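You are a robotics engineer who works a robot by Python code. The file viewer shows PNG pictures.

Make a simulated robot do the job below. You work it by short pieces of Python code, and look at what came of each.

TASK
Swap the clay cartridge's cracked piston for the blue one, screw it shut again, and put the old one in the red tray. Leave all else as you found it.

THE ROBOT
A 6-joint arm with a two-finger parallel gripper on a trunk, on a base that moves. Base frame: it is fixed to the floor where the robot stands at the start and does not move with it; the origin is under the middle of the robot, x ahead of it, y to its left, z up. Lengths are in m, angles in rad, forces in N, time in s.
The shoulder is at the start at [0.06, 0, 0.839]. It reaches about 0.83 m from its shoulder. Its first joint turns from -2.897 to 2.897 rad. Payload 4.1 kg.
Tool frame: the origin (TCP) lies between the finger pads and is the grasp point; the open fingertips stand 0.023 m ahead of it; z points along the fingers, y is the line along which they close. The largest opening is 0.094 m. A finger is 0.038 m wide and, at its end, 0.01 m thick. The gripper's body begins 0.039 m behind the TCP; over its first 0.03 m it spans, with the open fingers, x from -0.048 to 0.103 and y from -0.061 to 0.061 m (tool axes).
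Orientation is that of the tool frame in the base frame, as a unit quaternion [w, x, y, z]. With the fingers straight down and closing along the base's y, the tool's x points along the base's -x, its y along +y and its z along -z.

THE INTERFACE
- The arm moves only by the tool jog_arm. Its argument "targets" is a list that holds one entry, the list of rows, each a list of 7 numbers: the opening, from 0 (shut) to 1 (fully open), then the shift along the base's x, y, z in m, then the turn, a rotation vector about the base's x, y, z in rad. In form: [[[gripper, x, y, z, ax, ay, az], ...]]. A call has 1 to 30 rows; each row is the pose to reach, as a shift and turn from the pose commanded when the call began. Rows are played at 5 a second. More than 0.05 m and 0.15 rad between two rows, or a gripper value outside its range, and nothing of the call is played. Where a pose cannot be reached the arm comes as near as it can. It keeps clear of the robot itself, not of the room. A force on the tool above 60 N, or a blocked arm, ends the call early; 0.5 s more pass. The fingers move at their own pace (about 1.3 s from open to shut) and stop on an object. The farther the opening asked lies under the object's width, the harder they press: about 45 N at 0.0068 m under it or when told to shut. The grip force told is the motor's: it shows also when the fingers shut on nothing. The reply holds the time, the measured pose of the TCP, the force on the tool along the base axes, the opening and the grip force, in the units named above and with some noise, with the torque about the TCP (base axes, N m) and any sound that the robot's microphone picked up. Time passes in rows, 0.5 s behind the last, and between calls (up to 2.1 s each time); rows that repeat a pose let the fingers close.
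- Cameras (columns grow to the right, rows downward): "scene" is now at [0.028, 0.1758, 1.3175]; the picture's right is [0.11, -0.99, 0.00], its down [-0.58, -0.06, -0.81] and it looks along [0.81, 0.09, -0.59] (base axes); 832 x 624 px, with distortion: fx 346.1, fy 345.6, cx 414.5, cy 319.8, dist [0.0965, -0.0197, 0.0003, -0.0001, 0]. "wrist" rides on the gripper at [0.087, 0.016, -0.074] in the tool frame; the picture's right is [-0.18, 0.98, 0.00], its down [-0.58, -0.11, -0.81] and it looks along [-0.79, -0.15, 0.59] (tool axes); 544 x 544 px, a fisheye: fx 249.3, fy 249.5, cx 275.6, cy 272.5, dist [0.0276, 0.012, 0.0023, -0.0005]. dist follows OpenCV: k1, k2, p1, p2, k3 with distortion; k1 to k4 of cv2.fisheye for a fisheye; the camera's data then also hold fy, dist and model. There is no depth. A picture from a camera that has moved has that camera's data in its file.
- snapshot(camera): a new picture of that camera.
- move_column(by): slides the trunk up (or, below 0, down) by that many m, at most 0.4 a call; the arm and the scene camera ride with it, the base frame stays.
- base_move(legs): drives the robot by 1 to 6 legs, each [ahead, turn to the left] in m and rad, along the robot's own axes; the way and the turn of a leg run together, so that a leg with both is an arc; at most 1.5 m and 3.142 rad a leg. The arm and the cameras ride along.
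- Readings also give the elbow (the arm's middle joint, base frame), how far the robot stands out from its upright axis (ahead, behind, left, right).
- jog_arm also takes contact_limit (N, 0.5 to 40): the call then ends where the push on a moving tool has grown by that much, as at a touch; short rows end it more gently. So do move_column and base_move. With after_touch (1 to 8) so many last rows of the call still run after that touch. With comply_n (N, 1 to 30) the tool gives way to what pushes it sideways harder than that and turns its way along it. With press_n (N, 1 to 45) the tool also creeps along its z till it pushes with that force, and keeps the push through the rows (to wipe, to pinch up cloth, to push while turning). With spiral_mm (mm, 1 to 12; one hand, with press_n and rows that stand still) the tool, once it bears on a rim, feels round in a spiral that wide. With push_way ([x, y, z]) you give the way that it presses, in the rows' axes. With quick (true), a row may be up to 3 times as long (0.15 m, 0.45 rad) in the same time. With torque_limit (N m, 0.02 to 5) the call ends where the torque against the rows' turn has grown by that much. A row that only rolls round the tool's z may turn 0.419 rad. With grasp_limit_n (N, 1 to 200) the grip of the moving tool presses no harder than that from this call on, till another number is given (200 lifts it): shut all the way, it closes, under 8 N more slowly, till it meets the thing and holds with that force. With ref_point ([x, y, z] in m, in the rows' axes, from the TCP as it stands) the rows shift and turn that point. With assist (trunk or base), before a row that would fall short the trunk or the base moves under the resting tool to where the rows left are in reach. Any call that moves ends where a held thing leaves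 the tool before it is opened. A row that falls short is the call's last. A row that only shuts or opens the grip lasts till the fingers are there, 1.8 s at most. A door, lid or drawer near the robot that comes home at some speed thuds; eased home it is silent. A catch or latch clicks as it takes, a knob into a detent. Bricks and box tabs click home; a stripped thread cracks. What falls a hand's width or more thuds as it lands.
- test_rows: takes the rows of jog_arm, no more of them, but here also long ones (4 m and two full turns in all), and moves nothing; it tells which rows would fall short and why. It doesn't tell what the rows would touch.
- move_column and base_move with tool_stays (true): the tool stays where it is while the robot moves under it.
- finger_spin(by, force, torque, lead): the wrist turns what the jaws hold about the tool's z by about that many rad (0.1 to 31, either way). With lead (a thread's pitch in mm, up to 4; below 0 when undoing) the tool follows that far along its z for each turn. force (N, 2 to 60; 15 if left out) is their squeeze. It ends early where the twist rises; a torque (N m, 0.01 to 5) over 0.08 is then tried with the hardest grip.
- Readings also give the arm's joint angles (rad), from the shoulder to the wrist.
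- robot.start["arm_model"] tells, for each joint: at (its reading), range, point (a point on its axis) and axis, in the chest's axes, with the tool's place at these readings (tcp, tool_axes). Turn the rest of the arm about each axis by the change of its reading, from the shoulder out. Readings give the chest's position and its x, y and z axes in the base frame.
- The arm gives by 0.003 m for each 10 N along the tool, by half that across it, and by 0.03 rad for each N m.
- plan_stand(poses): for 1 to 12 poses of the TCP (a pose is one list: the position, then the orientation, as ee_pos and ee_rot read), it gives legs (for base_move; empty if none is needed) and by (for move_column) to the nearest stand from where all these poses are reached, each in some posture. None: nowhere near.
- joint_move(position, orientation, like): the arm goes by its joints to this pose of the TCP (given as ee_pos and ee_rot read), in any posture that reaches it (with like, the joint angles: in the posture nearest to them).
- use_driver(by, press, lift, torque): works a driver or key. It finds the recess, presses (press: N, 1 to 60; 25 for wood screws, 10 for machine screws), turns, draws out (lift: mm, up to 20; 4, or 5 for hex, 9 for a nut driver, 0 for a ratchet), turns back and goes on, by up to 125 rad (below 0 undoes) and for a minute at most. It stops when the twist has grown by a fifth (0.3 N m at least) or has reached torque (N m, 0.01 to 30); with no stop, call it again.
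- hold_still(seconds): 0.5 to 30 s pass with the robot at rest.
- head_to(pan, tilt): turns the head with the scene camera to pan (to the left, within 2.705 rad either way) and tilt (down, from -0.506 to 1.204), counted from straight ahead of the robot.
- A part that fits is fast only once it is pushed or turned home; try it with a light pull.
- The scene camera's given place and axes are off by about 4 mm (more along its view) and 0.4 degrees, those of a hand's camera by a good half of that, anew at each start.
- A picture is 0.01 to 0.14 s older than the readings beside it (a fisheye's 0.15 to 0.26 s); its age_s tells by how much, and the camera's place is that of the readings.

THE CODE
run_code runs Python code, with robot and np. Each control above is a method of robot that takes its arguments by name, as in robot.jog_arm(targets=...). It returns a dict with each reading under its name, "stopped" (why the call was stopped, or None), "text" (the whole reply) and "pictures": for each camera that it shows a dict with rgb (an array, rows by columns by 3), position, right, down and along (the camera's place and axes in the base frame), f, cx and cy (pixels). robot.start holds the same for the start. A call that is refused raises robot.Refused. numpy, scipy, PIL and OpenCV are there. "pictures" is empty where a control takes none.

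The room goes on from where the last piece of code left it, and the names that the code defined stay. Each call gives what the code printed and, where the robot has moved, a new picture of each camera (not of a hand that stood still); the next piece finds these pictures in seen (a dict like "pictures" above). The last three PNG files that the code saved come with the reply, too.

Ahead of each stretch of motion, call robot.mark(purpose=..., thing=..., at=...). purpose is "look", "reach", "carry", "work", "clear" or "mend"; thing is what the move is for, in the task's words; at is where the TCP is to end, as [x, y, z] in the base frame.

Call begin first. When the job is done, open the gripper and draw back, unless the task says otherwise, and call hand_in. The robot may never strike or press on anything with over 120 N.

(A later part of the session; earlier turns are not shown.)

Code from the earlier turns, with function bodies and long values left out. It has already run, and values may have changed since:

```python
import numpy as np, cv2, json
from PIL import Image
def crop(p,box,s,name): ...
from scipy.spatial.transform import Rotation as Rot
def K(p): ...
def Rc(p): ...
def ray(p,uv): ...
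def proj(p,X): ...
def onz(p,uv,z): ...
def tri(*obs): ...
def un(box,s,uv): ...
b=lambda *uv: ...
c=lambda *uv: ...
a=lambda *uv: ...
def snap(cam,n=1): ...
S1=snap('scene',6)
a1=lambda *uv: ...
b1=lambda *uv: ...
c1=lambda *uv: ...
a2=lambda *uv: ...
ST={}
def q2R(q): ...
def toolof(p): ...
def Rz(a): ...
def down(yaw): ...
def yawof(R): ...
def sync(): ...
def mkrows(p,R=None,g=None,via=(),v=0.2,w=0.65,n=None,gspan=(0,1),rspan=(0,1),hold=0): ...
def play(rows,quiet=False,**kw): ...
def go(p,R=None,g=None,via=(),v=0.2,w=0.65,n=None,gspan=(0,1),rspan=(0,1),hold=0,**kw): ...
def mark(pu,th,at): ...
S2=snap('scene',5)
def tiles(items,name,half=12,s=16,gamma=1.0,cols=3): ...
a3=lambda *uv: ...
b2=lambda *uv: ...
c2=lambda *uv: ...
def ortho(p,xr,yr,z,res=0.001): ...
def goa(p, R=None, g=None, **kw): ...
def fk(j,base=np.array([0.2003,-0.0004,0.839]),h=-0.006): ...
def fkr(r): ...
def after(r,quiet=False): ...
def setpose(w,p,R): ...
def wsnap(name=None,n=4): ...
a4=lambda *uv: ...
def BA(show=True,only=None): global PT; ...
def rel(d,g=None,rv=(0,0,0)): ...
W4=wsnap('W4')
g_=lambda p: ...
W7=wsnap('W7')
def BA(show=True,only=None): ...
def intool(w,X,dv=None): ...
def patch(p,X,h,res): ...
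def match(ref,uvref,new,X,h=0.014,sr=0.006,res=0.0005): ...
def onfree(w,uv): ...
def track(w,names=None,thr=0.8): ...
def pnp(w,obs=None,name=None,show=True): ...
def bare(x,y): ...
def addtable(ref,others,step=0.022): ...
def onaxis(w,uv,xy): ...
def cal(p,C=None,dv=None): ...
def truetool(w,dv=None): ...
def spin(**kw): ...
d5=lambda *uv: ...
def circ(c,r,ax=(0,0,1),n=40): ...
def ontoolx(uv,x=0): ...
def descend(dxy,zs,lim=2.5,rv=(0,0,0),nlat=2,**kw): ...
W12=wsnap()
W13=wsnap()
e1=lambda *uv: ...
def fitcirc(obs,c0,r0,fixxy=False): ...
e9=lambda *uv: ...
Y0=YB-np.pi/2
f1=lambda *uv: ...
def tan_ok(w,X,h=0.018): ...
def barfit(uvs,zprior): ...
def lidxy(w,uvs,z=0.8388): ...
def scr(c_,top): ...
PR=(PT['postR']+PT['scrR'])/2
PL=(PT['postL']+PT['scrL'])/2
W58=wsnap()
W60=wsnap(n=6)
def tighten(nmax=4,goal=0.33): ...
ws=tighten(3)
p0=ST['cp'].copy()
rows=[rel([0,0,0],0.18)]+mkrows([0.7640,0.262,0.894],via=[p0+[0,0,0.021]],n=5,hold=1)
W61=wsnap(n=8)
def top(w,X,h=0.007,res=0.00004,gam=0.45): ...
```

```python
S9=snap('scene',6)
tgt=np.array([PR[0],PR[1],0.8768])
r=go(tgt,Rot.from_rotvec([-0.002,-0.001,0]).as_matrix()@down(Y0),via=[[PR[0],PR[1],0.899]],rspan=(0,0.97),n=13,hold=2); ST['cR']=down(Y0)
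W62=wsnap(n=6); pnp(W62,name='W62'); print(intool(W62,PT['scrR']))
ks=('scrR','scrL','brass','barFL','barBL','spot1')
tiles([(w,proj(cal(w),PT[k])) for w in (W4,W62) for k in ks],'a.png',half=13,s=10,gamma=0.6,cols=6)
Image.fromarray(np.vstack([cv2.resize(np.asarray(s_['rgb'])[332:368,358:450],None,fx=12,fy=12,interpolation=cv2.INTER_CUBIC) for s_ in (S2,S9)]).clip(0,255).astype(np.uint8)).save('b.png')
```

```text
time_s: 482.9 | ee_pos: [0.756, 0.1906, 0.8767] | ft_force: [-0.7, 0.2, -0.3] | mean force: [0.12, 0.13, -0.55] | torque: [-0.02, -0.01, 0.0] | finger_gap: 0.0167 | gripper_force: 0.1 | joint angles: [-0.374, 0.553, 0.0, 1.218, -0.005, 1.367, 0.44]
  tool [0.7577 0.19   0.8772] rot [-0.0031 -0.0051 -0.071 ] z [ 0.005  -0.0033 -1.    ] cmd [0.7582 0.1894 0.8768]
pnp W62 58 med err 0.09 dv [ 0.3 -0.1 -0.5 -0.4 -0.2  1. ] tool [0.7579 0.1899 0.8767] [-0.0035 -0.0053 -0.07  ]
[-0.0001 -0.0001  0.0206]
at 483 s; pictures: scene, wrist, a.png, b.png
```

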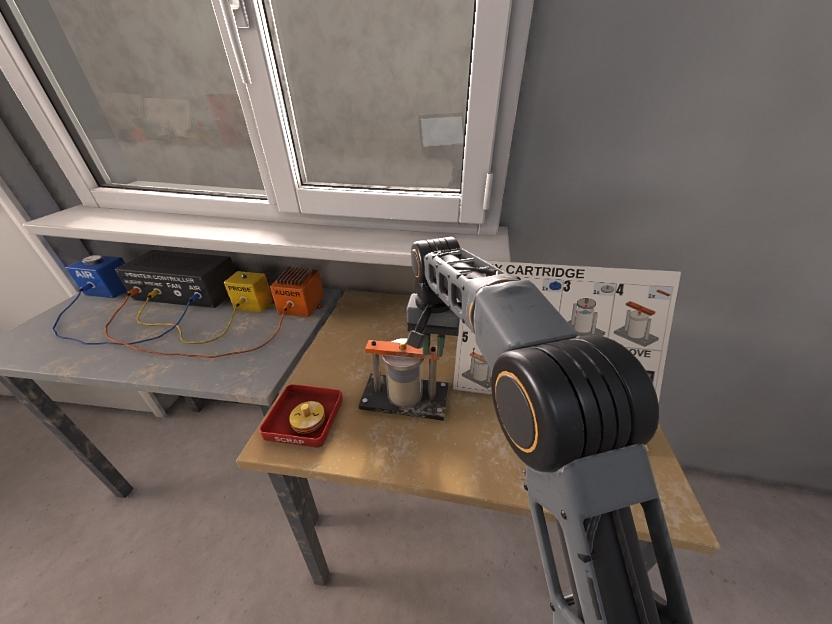

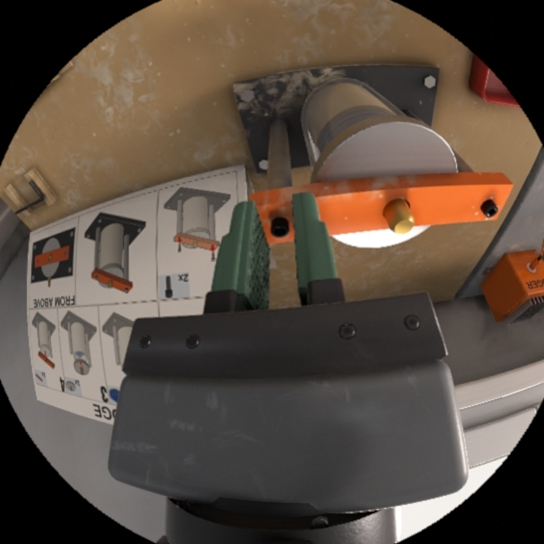

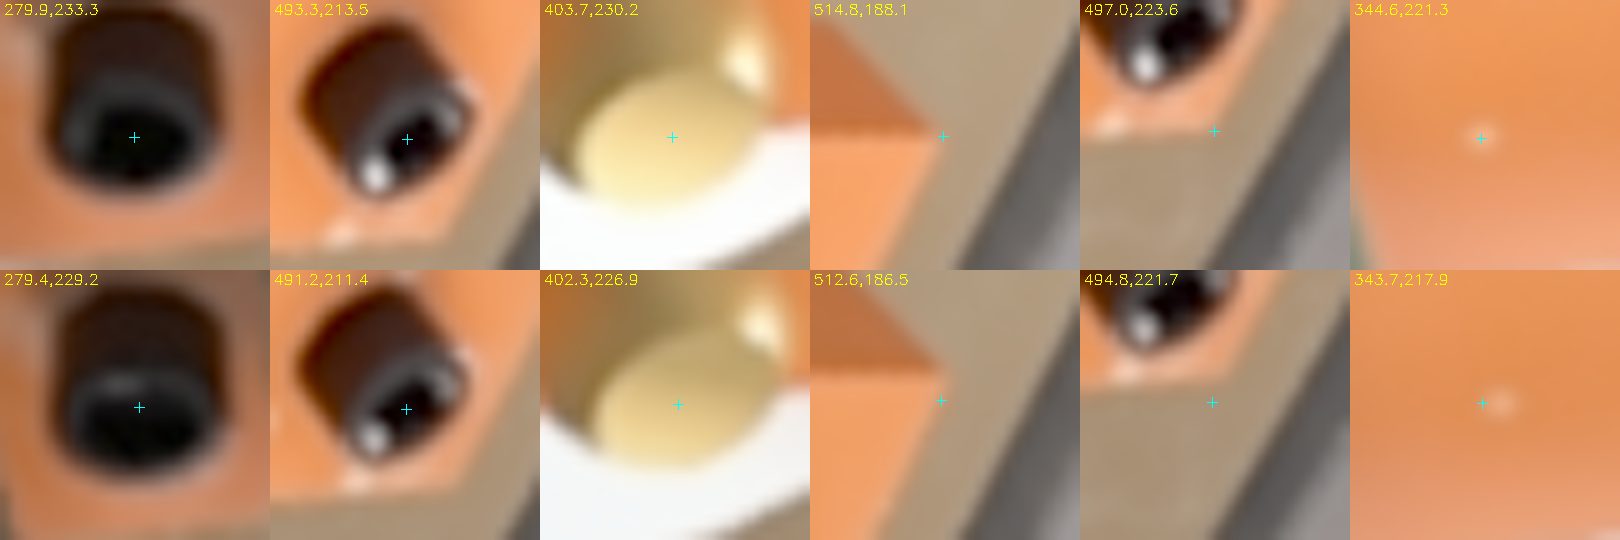

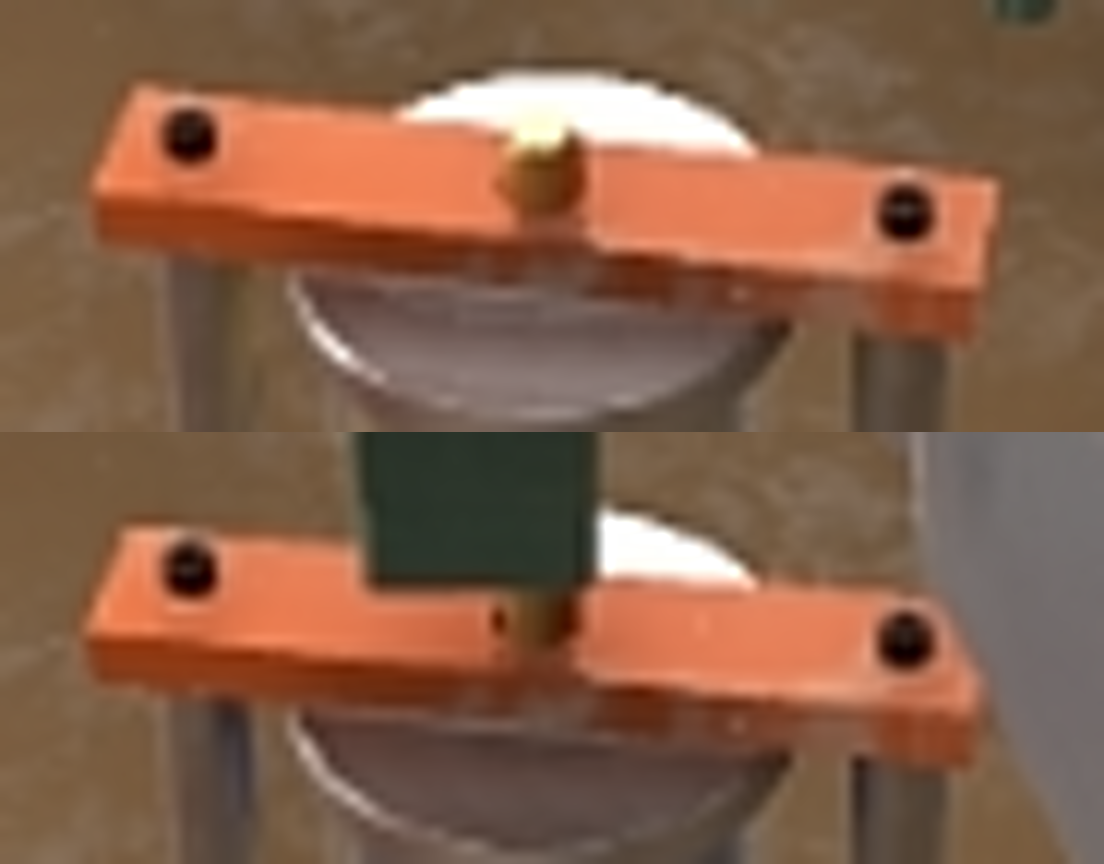

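```python
mark('work','right screw',[PR[0],PR[1],0.875])
r=spin(by=16,force=30,lead=0.8,torque=0.3)
W63=wsnap(n=6); pnp(W63,name='W63'); print(intool(W63,PT['scrR']))
S10=snap('scene',6)
tiles([(w,proj(cal(w),PT[k]).clip(0,543)) for w in (W4,W63) for k in ks],'a.png',half=13,s=10,gamma=0.6,cols=6)
```

```text
time_s: 499.9 | ee_pos: [0.7564, 0.1897, 0.8767] | ft_force: [0.0, -0.6, -1.3] | mean force: [0.15, -0.2, 0.06] | torque: [-0.02, -0.02, -0.01] | finger_gap: 0.0166 | gripper_force: 0.0 | joint angles: [-0.372, 0.557, 0.0, 1.216, -0.002, 1.367, 0.703] | fingers rolled: 2.775 | strokes: 4 | stopped: it turns too hard, or the strokes slip, at about 0.13 N m
  tool [0.7584 0.1897 0.8757] rot [-0.0009 -0.0023 -0.3366] z [ 0.0021 -0.0013 -1.    ] cmd [0.7582 0.1894 0.8768]
pnp W63 85 med err 0.09 dv [-0.3  0.2  0.1 -0.1 -0.7  1.5] tool [0.7581 0.1899 0.8759] [-0.0009 -0.003  -0.3351]
[-0.0001 -0.0002  0.0197]
at 500 s; pictures: scene, wrist, a.png
```

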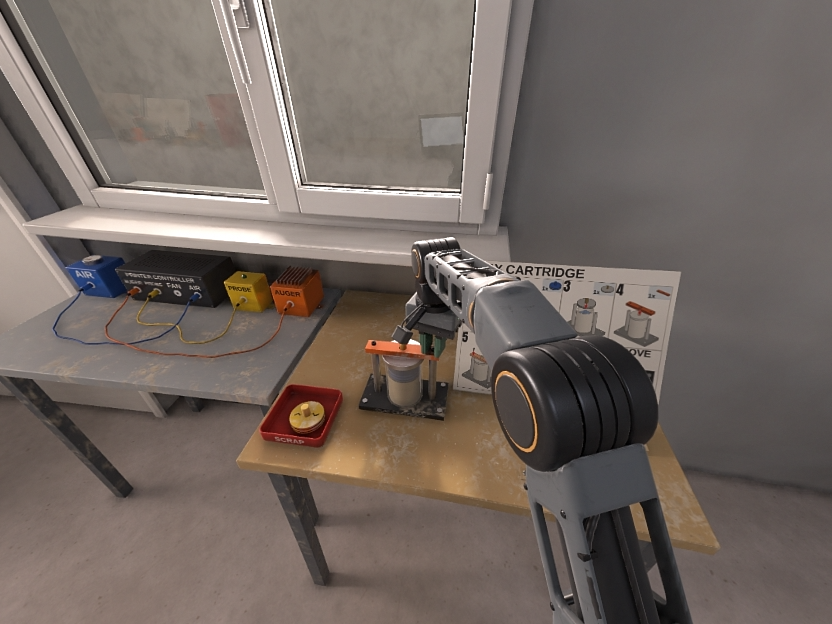

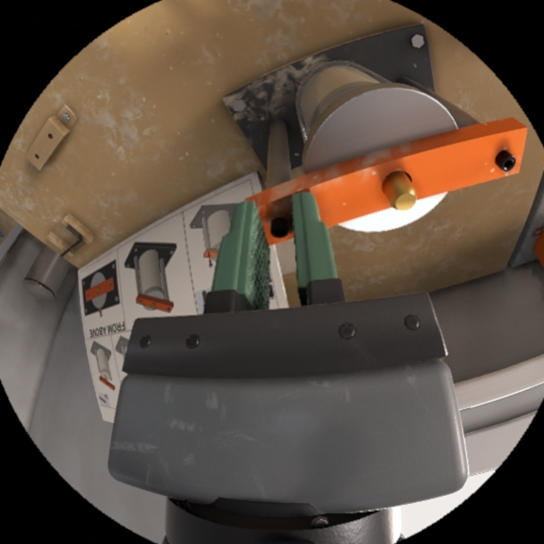

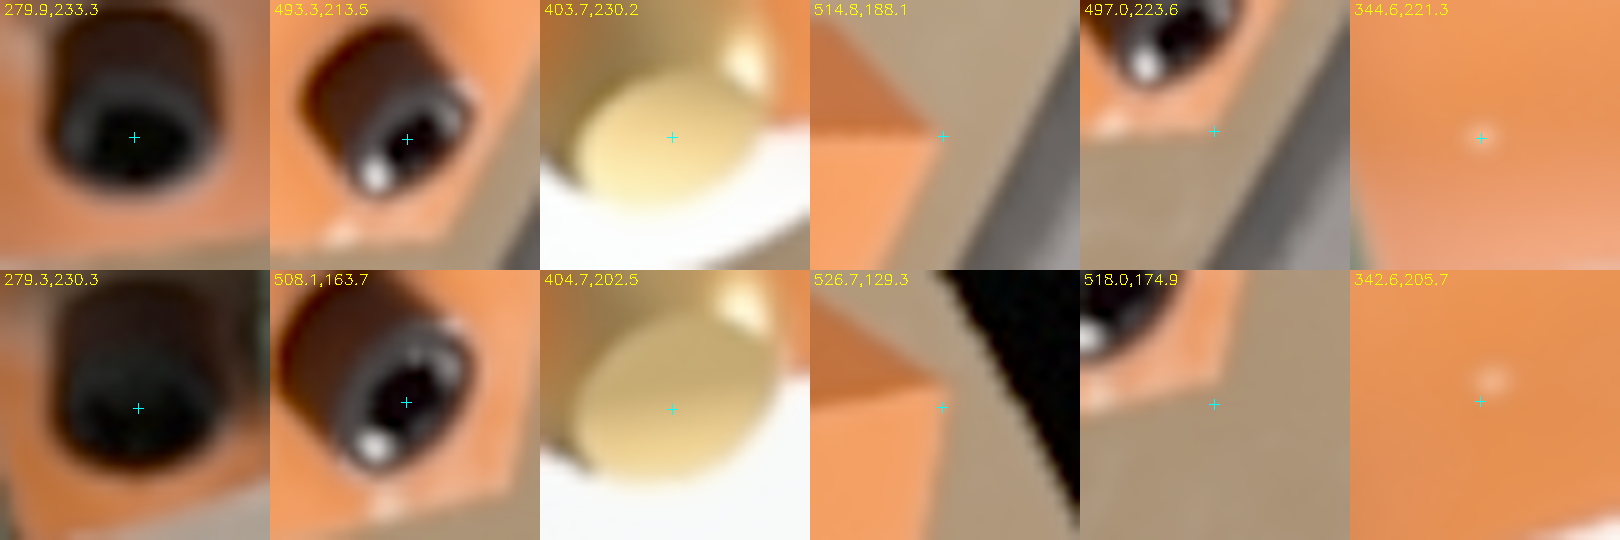

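```python
W63=wsnap(n=14); pnp(W63)
def stroke(ang,dz=0.0,lim=0.4):
    r=play([rel([0,0,dz],0.0)],quiet=True,grasp_limit_n=200)
    n=int(np.ceil(ang/0.16)); an=np.r_[0.05,np.linspace(0.16,ang-0.04,n),ang]
    r=play([rel([0,0,-0.000127*a_],0.0,[0,0,-a_]) for a_ in an],torque_limit=lim); return r
def back(ang):
    n=int(np.ceil(ang/0.38))+1; t=np.arange(1,n+1)/n; f=0.6*t+0.4*(3*t**2-2*t**3)
    return play([rel([0,0,0],0.177)]+[rel([0,0,0],0.177,-ST['R'][:,2]*0+np.array([0,0,ang*x])) for x in f]+[rel([0,0,0],0.177,[0,0,ang])]*2,quiet=True)
r=stroke(np.pi/2,-0.0006)
try: r=back(np.pi/2)
except robot.Refused as e:
    print(e); r=play([rel([0,0,0],0.177)]+[rel([0,0,0],0.177,[0,0,a_]) for a_ in np.linspace(0,np.pi/2,12)[1:]]+[rel([0,0,0],0.177,[0,0,np.pi/2])]*2,quiet=True)
W64=wsnap(n=14); pnp(W64)
def zoomd(w,X,h=11,s=20,hi=60):
    uv=proj(cal(w),X); M=np.array([[1/s,0,uv[0]-h],[0,1/s,uv[1]-h]]); im=cv2.warpAffine(np.asarray(w['rgb'],np.float32),M,(2*h*s,2*h*s),flags=cv2.INTER_CUBIC|cv2.WARP_INVERSE_MAP)
    return (255*(im.clip(0,hi)/hi)**0.7).astype(np.uint8)
Image.fromarray(np.hstack([zoomd(w,PT['scrR']) for w in (W4,W62,W63,W64)])).save('a.png')
```

```text
pnp None 85 med err 0.10 dv [-0.3  0.2  0.1 -0.1 -0.8  1.5] tool [0.7581 0.1899 0.8759] [-0.0009 -0.0031 -0.3351]
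time_s: 503.6 | ee_pos: [0.7567, 0.1898, 0.8764] | ft_force: [4.1, -0.2, 0.7] | torque: [0.01, 0.01, 0.14] | finger_gap: 0.0085 | gripper_force: 46.1 | joint angles: [-0.374, 0.557, 0.0, 1.216, -0.005, 1.367, 2.271]
  tool [0.7582 0.1902 0.8757] rot [ 0.0002 -0.006  -1.902 ] z [ 0.0031 -0.004  -1.    ] cmd [0.7584 0.1897 0.8749]
pnp None 85 med err 0.09 dv [ 0.1  0.2  0.4  0.4 -3.1  0. ] tool [0.7577 0.1902 0.8759] [-0.0026 -0.0068 -0.329 ]
at 506 s; pictures: scene, wrist, a.png
```

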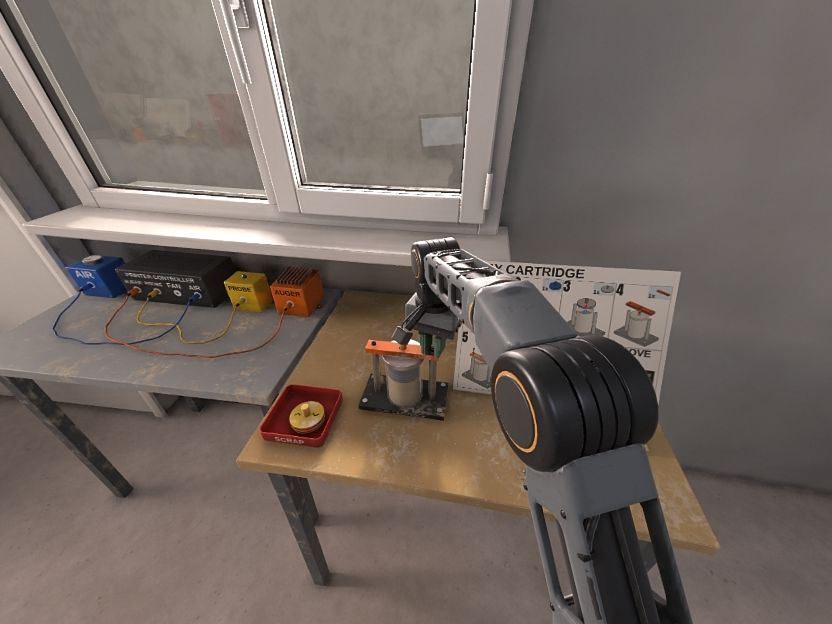

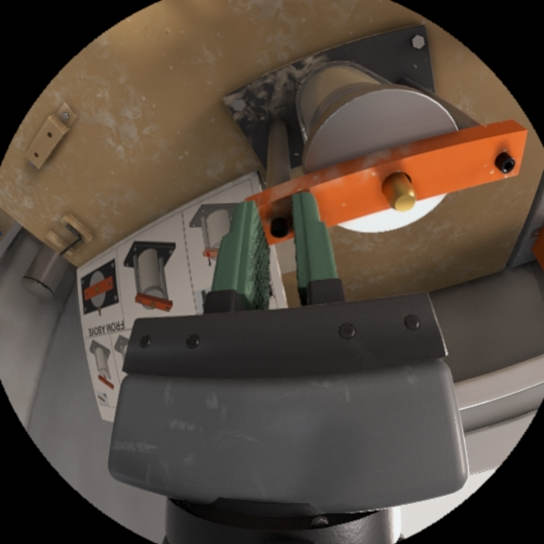

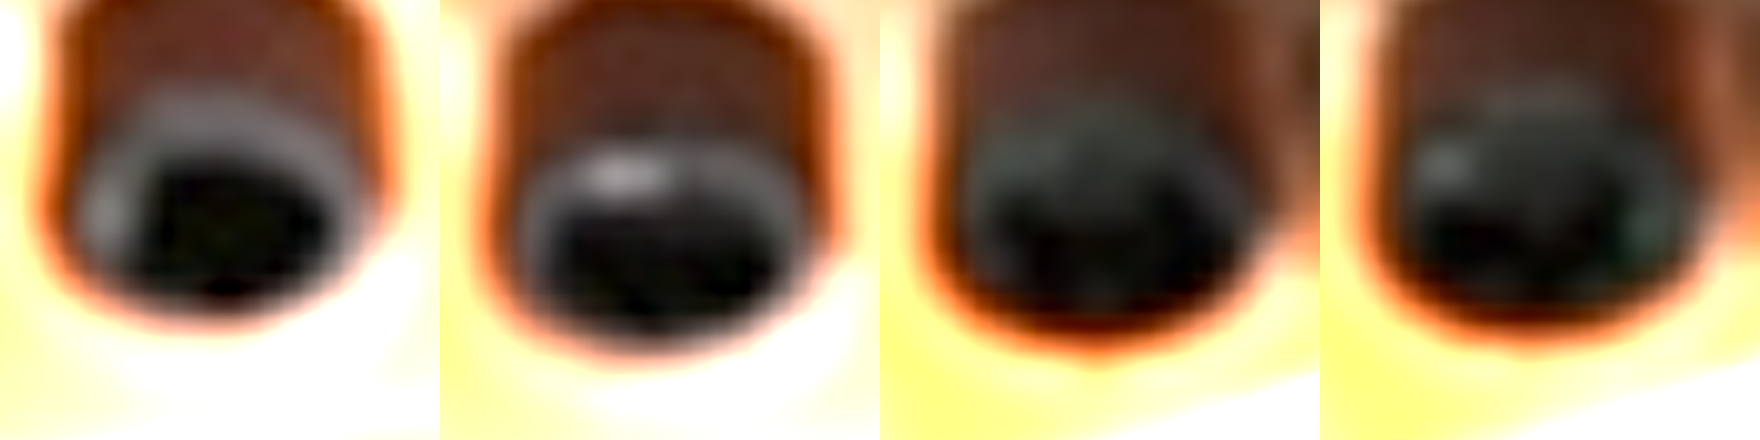

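```python
def back(ang):
    n=int(np.ceil(ang/0.33))+1; t=np.arange(1,n+1)/n; f=0.6*t+0.4*(3*t**2-2*t**3)
    return play(([rel([0,0,0],0.177)] if ST['g']<0.1 else [])+[rel([0,0,0],0.177,[0,0,ang*x]) for x in f]+([rel([0,0,0],0.177,[0,0,ang])]*2 if ST['g']<0.1 else []),quiet=True)
back(1.1)
r=stroke(1.5,0.0,0.33); 
if not r['stopped']:
    r=play([rel([0,0,-0.000127*a_],0.0,[0,0,-a_]) for a_ in np.r_[0.05,np.linspace(0.16,1.34,9),1.38]],torque_limit=0.18)
```

```text
time_s: 511.6 | ee_pos: [0.7563, 0.1889, 0.875] | ft_force: [1.0, 0.5, 3.1] | torque: [0.01, -0.02, 0.17] | finger_gap: 0.0082 | gripper_force: 44.7 | joint angles: [-0.374, 0.559, 0.0, 1.215, -0.003, 1.368, 1.098]
  tool [0.7582 0.1906 0.875 ] rot [-0.0026 -0.0016 -0.7294] z [ 0.0006 -0.0029 -1.    ] cmd [0.7584 0.1897 0.8747]
time_s: 514.0 | ee_pos: [0.7573, 0.1892, 0.8762] | ft_force: [3.8, -0.1, 0.3] | torque: [0.01, -0.01, 0.2] | finger_gap: 0.0086 | gripper_force: 45.0 | joint angles: [-0.372, 0.552, 0.0, 1.227, 0.0, 1.358, 2.475]
  tool [0.7574 0.1897 0.8747] rot [ 0.0053 -0.0008 -2.109 ] z [ 0.0042  0.0016 -1.    ] cmd [0.7584 0.1897 0.8746]
at 514 s; pictures: scene, wrist
```

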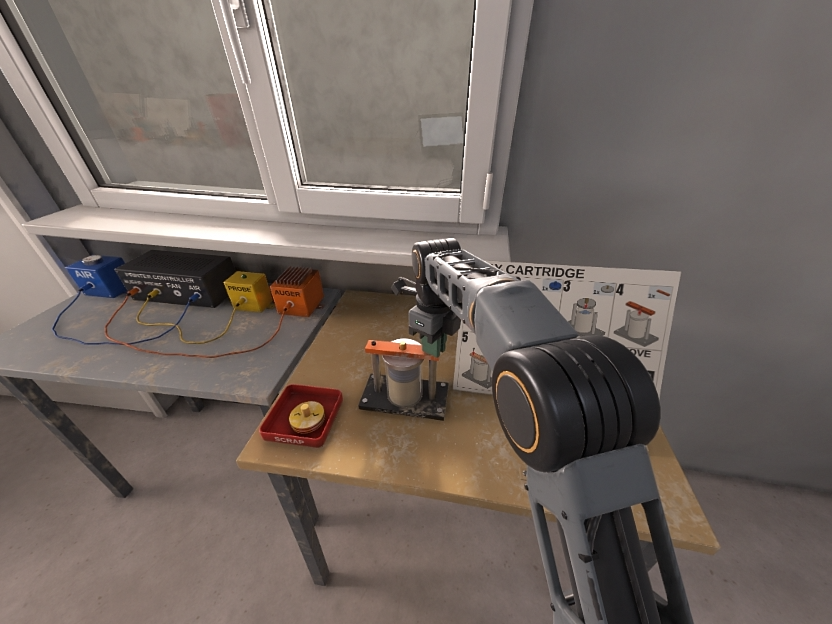

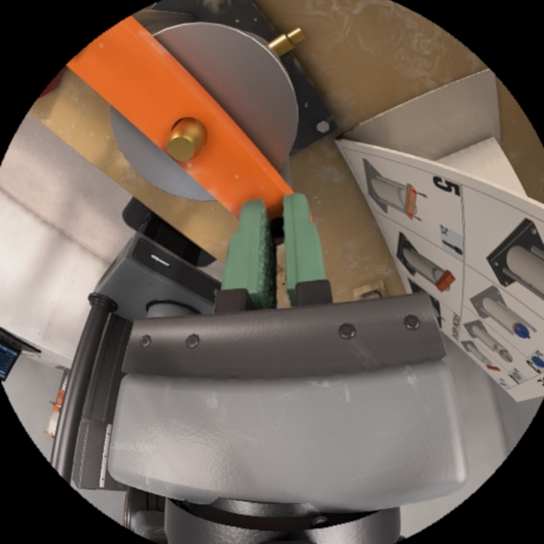

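```python
back(1.78)
W65=wsnap(n=14); pnp(W65)
Image.fromarray(np.vstack([np.hstack([zoomd(w,PT['scrR']) for w in (W4,W63,W64,W65)]),np.hstack([zoomd(w,PT['scrR']-[0,0,0.0025],h=20,s=11,hi=255) for w in (W4,W63,W64,W65)]),np.hstack([zoomd(w,PT['scrL']-[0,0,0.0025],h=20,s=11,hi=255) for w in (W4,W63,W64,W65)])])).save('a.png')
def headz(w,X):
    im=zoomd(w,X-[0,0,0.0025],h=16,s=10,hi=255).astype(float)[...,0]; im=255*(im/255)**(1/0.7)
    pr=im[:,130:190].mean(1); lo=pr[100:220].min(); 
    t=np.argmax(pr<(pr[10:25].mean()+lo)/2); b=len(pr)-np.argmax(pr[::-1]<(pr[-25:-10].mean()+lo)/2); return t/10,b/10
for k,w in (('W4',W4),('W7',W7),('W62',W62),('W63',W63),('W64',W64),('W65',W65)): print(k,headz(w,PT['scrR']))
```

```text
pnp None 85 med err 0.10 dv [-0.2 -0.1 -0.5 -1.4  0.5 -2.2] tool [0.7577 0.1893 0.875 ] [-0.0018 -0.0051 -0.3355]
W4 (np.float64(5.7), np.float64(25.2))
W7 (np.float64(5.7), np.float64(25.5))
W62 (np.float64(6.8), np.float64(26.8))
W63 (np.float64(6.0), np.float64(26.1))
W64 (np.float64(5.6), np.float64(25.6))
W65 (np.float64(5.7), np.float64(25.9))
at 517 s; pictures: scene, wrist, a.png
```

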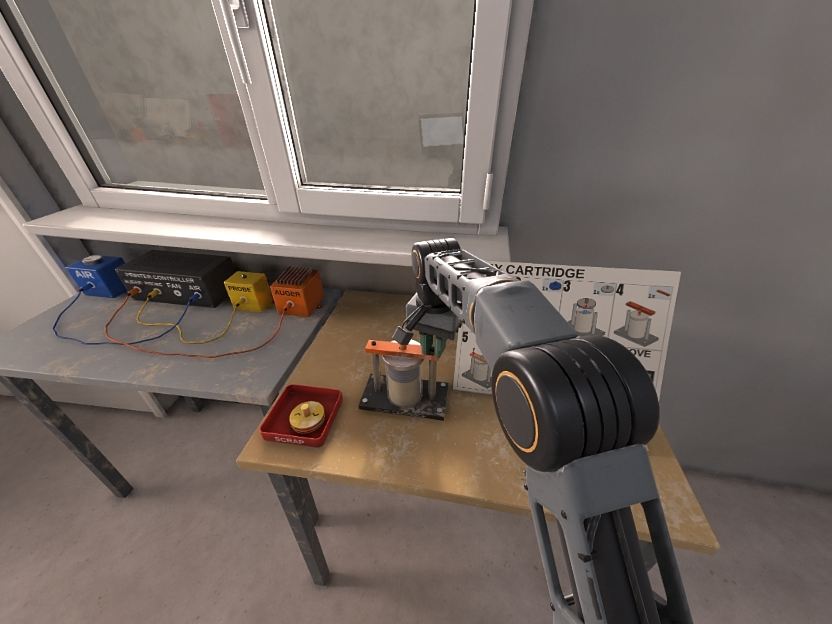

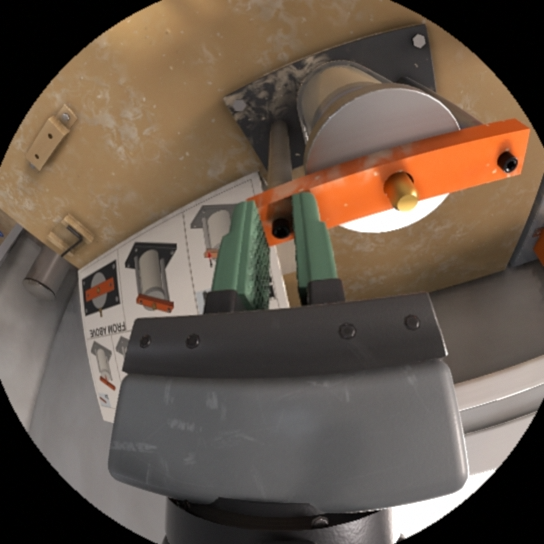

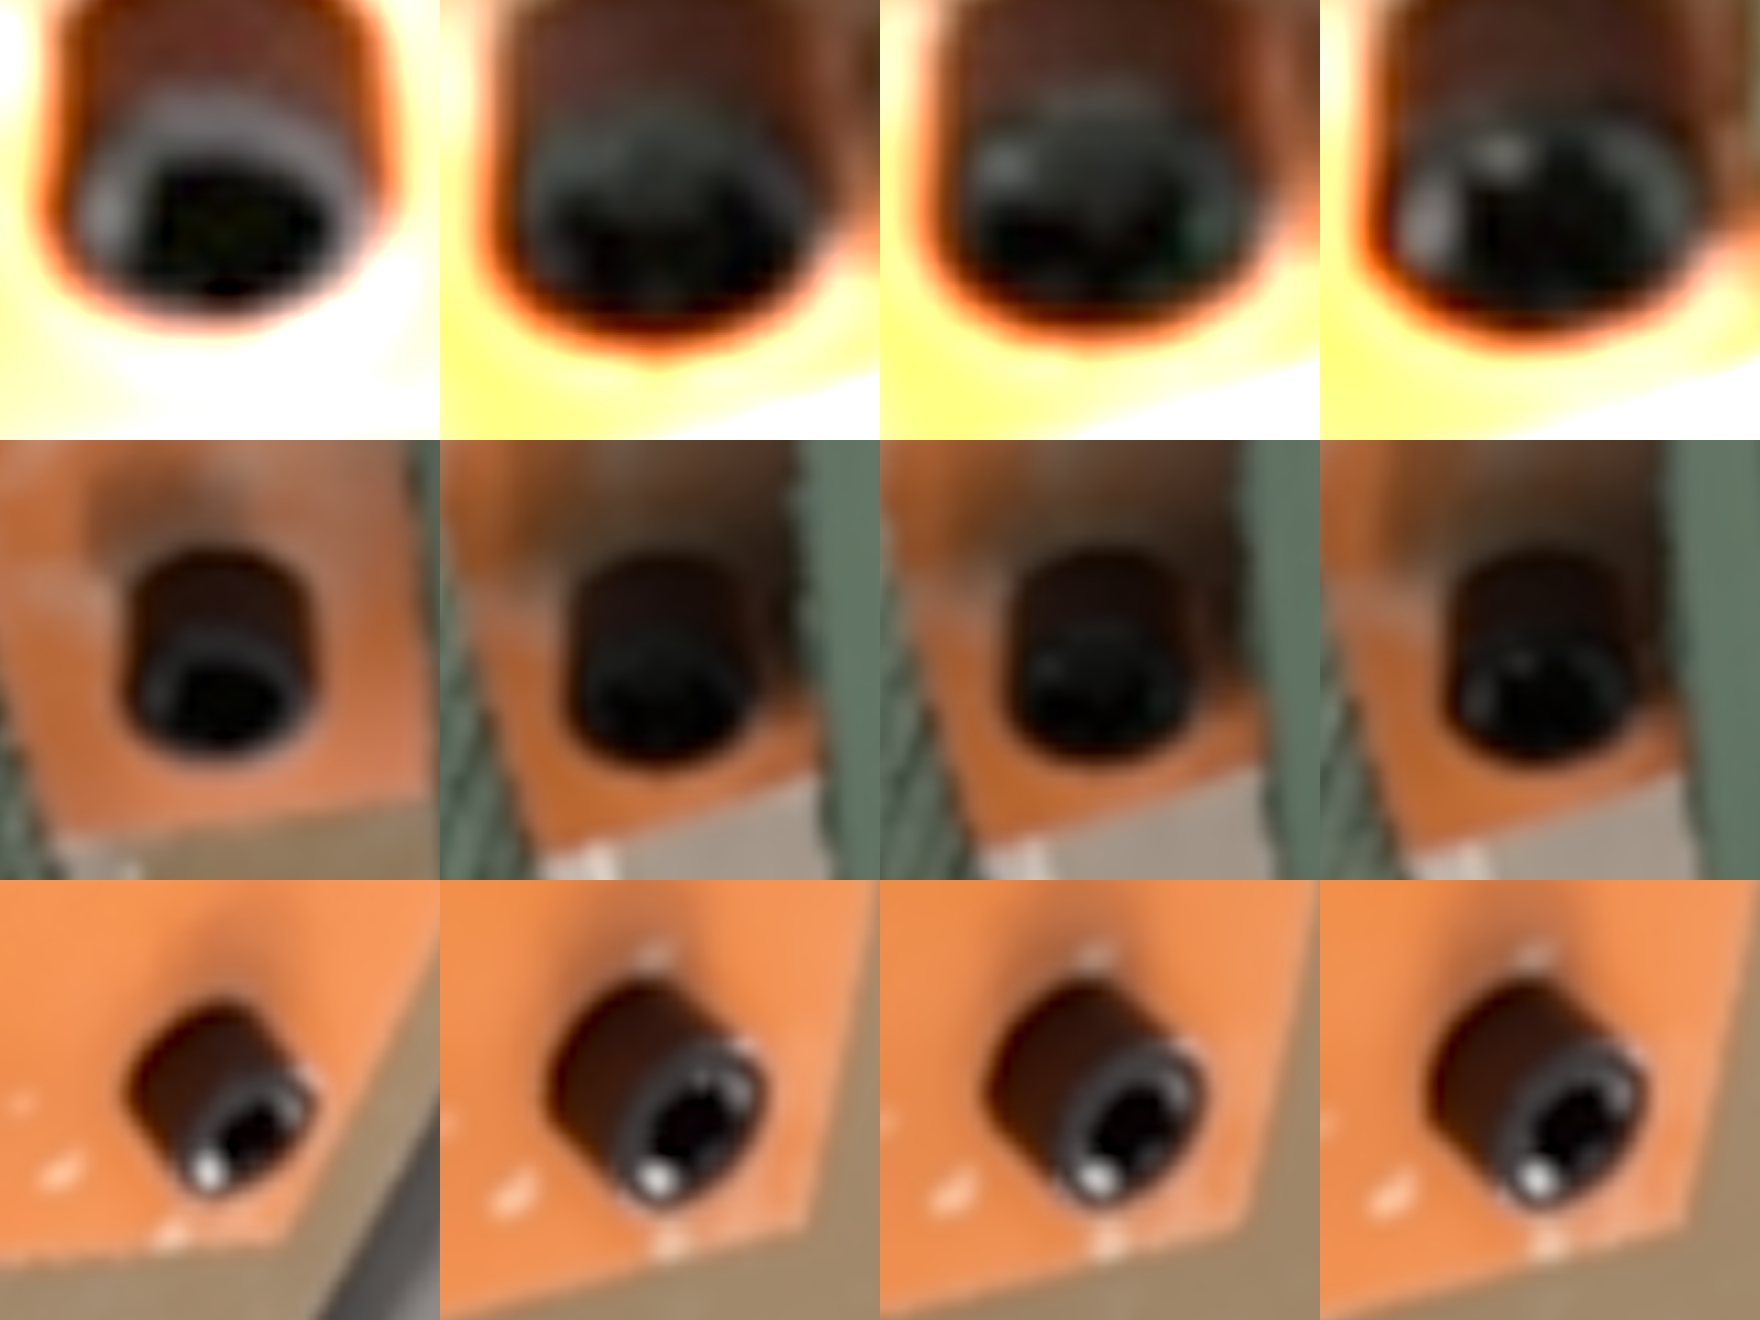

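```python
r=stroke(0.52,0.0,0.35); back(0.52)
W66=wsnap(n=14); pnp(W66)
Image.fromarray(np.hstack([zoomd(w,PT['scrR']) for w in (W63,W64,W65,W66)])).save('a.png')
print(headz(W66,PT['scrR']))
```

```text
time_s: 519.3 | ee_pos: [0.7575, 0.1907, 0.8753] | ft_force: [-0.3, 2.1, 1.4] | torque: [0.04, 0.01, 0.2] | finger_gap: 0.0079 | gripper_force: 44.7 | joint angles: [-0.374, 0.557, 0.0, 1.218, -0.003, 1.365, 1.211]
  tool [0.758  0.1905 0.8751] rot [-0.0011 -0.0032 -0.8424] z [ 0.0024 -0.0022 -1.    ] cmd [0.7584 0.1897 0.8745]
pnp None 85 med err 0.08 dv [ 0.1 -0.5  0.2 -0.4 -1.9  1.3] tool [0.7574 0.1887 0.8749] [-0.0014 -0.0056 -0.3321]
(np.float64(5.8), np.float64(25.9))
at 521 s; pictures: scene, wrist, a.png
```

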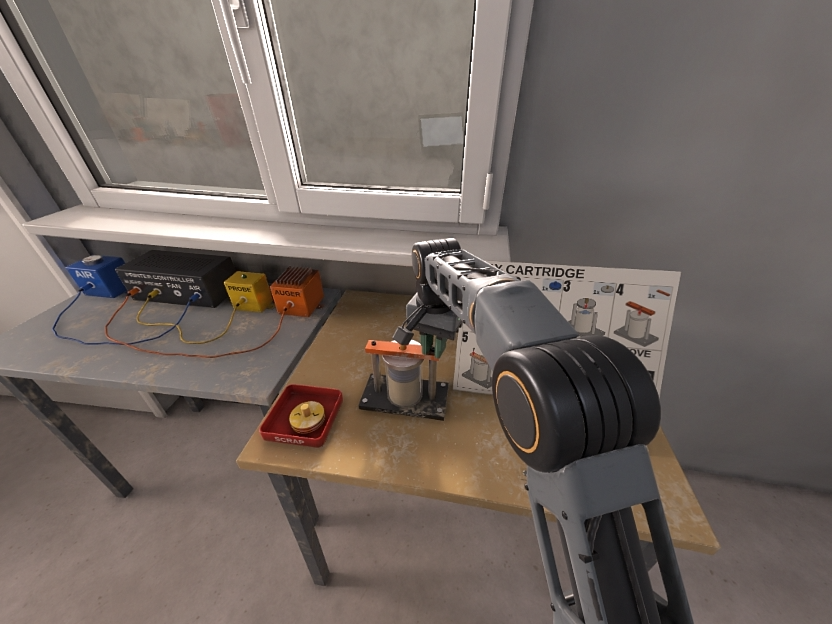

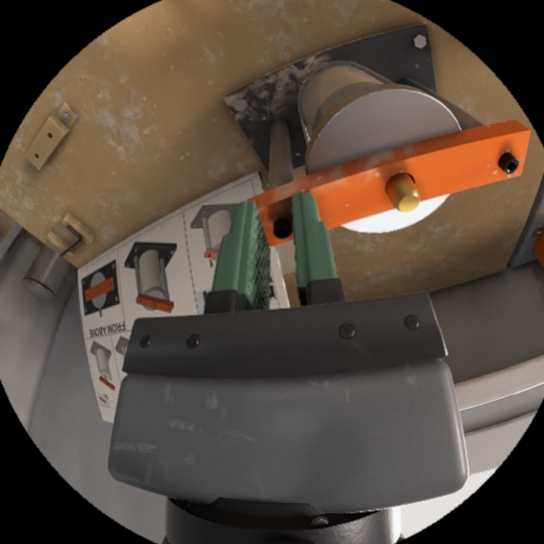

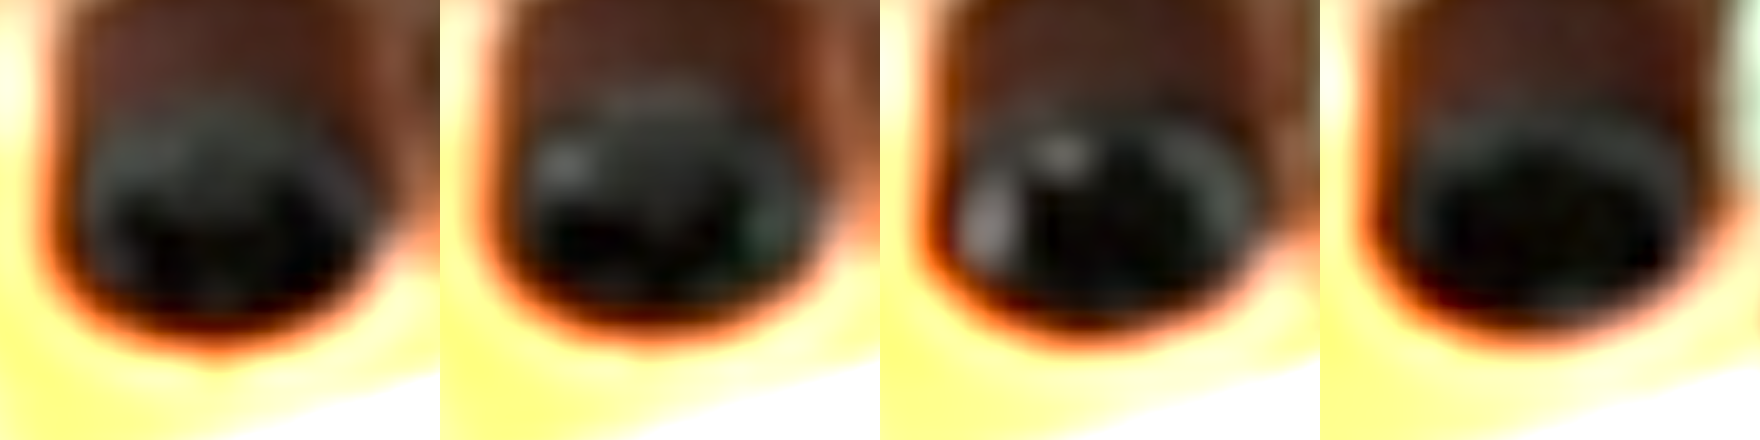

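```python
r=play([rel([0,0,0],0.0)]*2)
r=play([rel([0,0,0],0.0,[0,0,a_]) for a_ in (0.012,0.025,0.04,0.08,0.16,0.28)],torque_limit=0.1)
```

```text
time_s: 521.9 | ee_pos: [0.7562, 0.1899, 0.8754] | ft_force: [1.7, 2.9, 0.3] | mean force: [0.96, 1.76, -0.02] | torque: [0.0, -0.05, -0.01] | finger_gap: 0.0086 | gripper_force: 44.9 | joint angles: [-0.372, 0.552, 0.0, 1.225, -0.003, 1.36, 0.7]
  tool [0.7577 0.1893 0.8754] rot [-0.0003 -0.0054 -0.3334] z [ 0.0052 -0.0011 -1.    ] cmd [0.7584 0.1897 0.8745]
time_s: 522.9 | ee_pos: [0.7562, 0.1899, 0.8754] | ft_force: [0.1, 0.0, 0.9] | torque: [0.09, 0.04, -0.04] | finger_gap: 0.0086 | gripper_force: 44.7 | joint angles: [-0.374, 0.553, 0.0, 1.223, -0.003, 1.36, 0.681] | stopped in row 3: the torque grew by the amount asked; the commanded pose is now the measured one
  tool [0.7577 0.1904 0.8755] rot [ 0.0002 -0.0062 -0.3124] z [ 0.0062 -0.0008 -1.    ] cmd [0.7584 0.1897 0.8745]
  STOP: stopped in row 3: the torque grew by the amount asked; the commanded pose is now the measured one
at 523 s; pictures: scene, wrist
```

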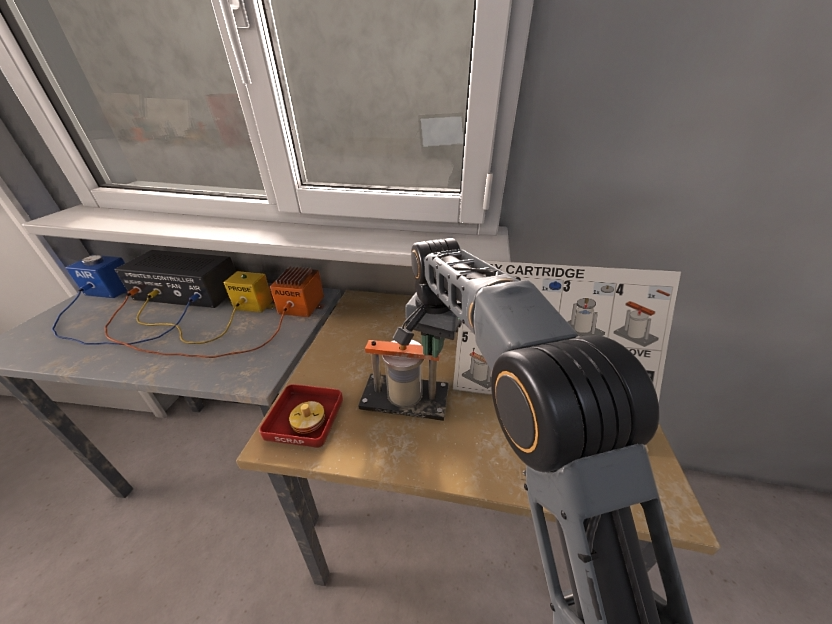

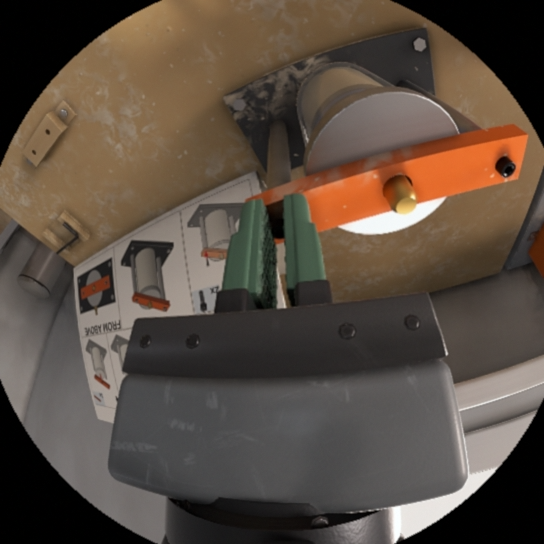

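```python
r=play([rel([0,0,0],0.0,[0,0,-a_]) for a_ in (0.05,0.14,0.2)],torque_limit=0.45)
p0=ST['cp'].copy(); ST['g']=0.18; tgt=np.array([PT['scrL'][0]+0.0003,PT['scrL'][1]-0.0007,0.8762])
mark('reach','left screw',tgt)
rows=[rel([0,0,0],0.18)]+mkrows(tgt,down(0.35),via=[p0+[0,0,0.026],tgt+[0,0,0.026]],rspan=(0.05,0.95),n=9,hold=2)
r=play(rows)
W67=wsnap(n=10); pnp(W67); print(intool(W67,PT['scrL']),headz(W67,PT['scrL']))
```

```text
time_s: 523.9 | ee_pos: [0.7562, 0.1902, 0.8754] | ft_force: [0.2, -0.5, 0.9] | torque: [-0.01, 0.03, 0.06] | finger_gap: 0.0081 | gripper_force: 45.5 | joint angles: [-0.374, 0.555, 0.0, 1.223, -0.005, 1.361, 0.883]
  tool [0.7577 0.1901 0.8744] rot [-0.0026 -0.0049 -0.5139] z [ 0.0041 -0.0037 -1.    ] cmd [0.7577 0.1904 0.8755]
time_s: 526.6 | ee_pos: [0.7681, 0.313, 0.8744] | ft_force: [0.2, -0.5, 0.1] | mean force: [0.35, -0.34, 0.42] | torque: [0.02, 0.04, 0.03] | finger_gap: 0.0172 | gripper_force: 0.5 | joint angles: [-0.56, 0.859, 0.0, 0.712, -0.003, 1.567, 0.204]
  tool [0.7687 0.3131 0.8747] rot [-0.0015 -0.0044  0.35  ] z [ 0.0045 -0.0007 -1.    ] cmd [0.768  0.3131 0.8762]
pnp None 18 med err 0.15 dv [-0.  -0.3  0.1 -0.8  1.2  0.8] tool [0.7687 0.3128 0.8747] [-0.0021 -0.0031  0.3508]
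[0.0006 0.0013 0.0186] (np.float64(5.5), np.float64(24.8))
at 527 s; pictures: scene, wrist
```

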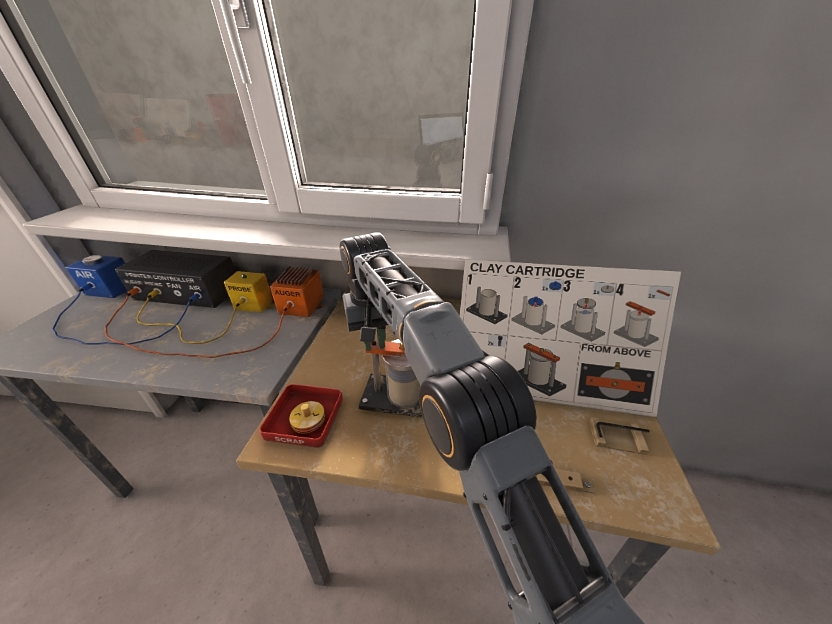

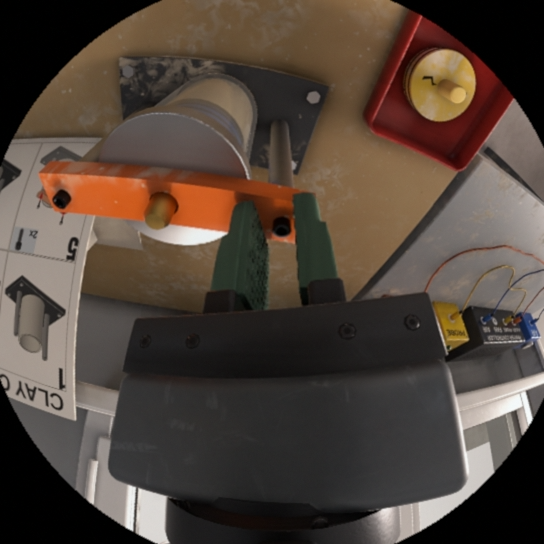

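```python
mark('work','left screw',[PL[0],PL[1],0.875])
r=play([rel([-0.0005,0.0006,-0.0008],0.0)],quiet=True)
r=play([rel([0,0,0],0.0,[0,0,a_]) for a_ in (0.012,0.025,0.04,0.08,0.16,0.28)],torque_limit=0.1)
r=play([rel([0,0,0],0.0,[0,0,-a_]) for a_ in np.r_[0.05,np.linspace(0.16,1.2,8),1.25]],torque_limit=0.45)
```

```text
time_s: 528.5 | ee_pos: [0.7681, 0.3147, 0.8753] | ft_force: [-0.7, 1.0, 0.2] | torque: [0.03, 0.02, 0.02] | finger_gap: 0.0086 | gripper_force: 44.6 | joint angles: [-0.56, 0.871, 0.0, 0.691, 0.0, 1.585, 0.195] | stopped in row 3: the torque grew by the amount asked; the commanded pose is now the measured one
  tool [0.7685 0.3136 0.8746] rot [-0.002   0.0052  0.359 ] z [-0.0047 -0.0029 -1.    ] cmd [0.7675 0.3137 0.8754]
  STOP: stopped in row 3: the torque grew by the amount asked; the commanded pose is now the measured one
time_s: 530.7 | ee_pos: [0.7687, 0.3123, 0.8739] | ft_force: [1.3, -2.2, -0.5] | torque: [-0.06, -0.02, 0.1] | finger_gap: 0.0083 | gripper_force: 45.3 | joint angles: [-0.559, 0.866, 0.0, 0.698, 0.002, 1.583, 1.447]
  tool [0.768  0.313  0.8752] rot [-0.0037  0.0048 -0.894 ] z [-0.0057 -0.0012 -1.    ] cmd [0.7685 0.3136 0.8746]
at 531 s; pictures: scene, wrist
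```

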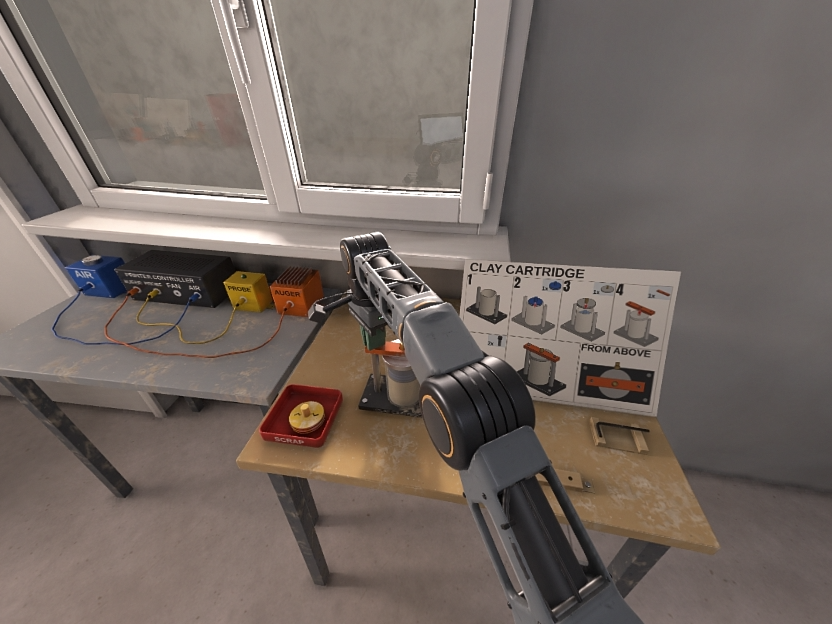

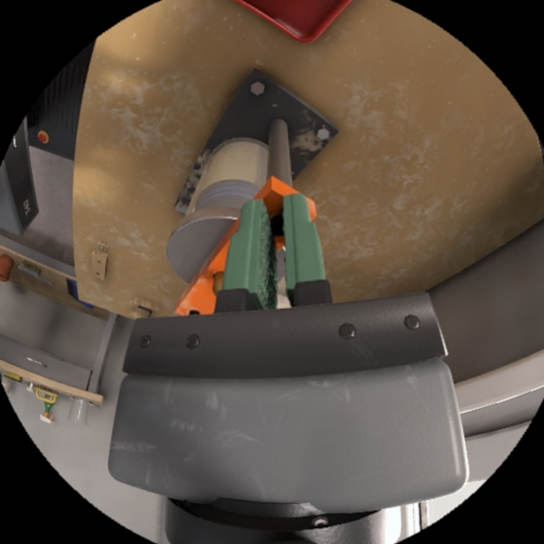

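```python
p0=ST['cp'].copy(); ST['g']=0.2; tgt=np.array([0.62,0.04,1.02])
mark('clear','clay cartridge',tgt)
rows=[rel([0,0,0],0.2)]+mkrows(tgt,down(-0.05),1.0,via=[p0+[-0.002,-0.002,0.03],[0.72,0.26,0.96]],rspan=(0.08,1),gspan=(0.08,0.8))
r=play(rows)
S11=snap('scene',8); W68=wsnap(n=6)
Image.fromarray(np.hstack([cv2.resize(np.asarray(s_['rgb'])[330:425,352:456],None,fx=8,fy=8,interpolation=cv2.INTER_CUBIC) for s_ in (S1,S11)]).clip(0,255).astype(np.uint8)).save('a.png')
Image.fromarray((np.abs(S11['rgb']-S1['rgb'])[230:560,0:740]*3).clip(0,255).astype(np.uint8)).resize((1480,660)).save('b.png')
```

```text
time_s: 534.3 | ee_pos: [0.6174, 0.0389, 1.0205] | ft_force: [-1.2, 0.6, 0.1] | torque: [-0.01, 0.01, -0.02] | finger_gap: 0.094 | gripper_force: 0.0 | joint angles: [-0.115, -0.035, 0.0, 1.58, 0.0, 1.595, 0.162]
  tool [0.6195 0.0385 1.0202] rot [ 0.0002 -0.0014 -0.053 ] z [ 0.0014  0.0002 -1.    ] cmd [0.62 0.04 1.02]
at 534 s; pictures: scene, wrist, a.png, b.png
```

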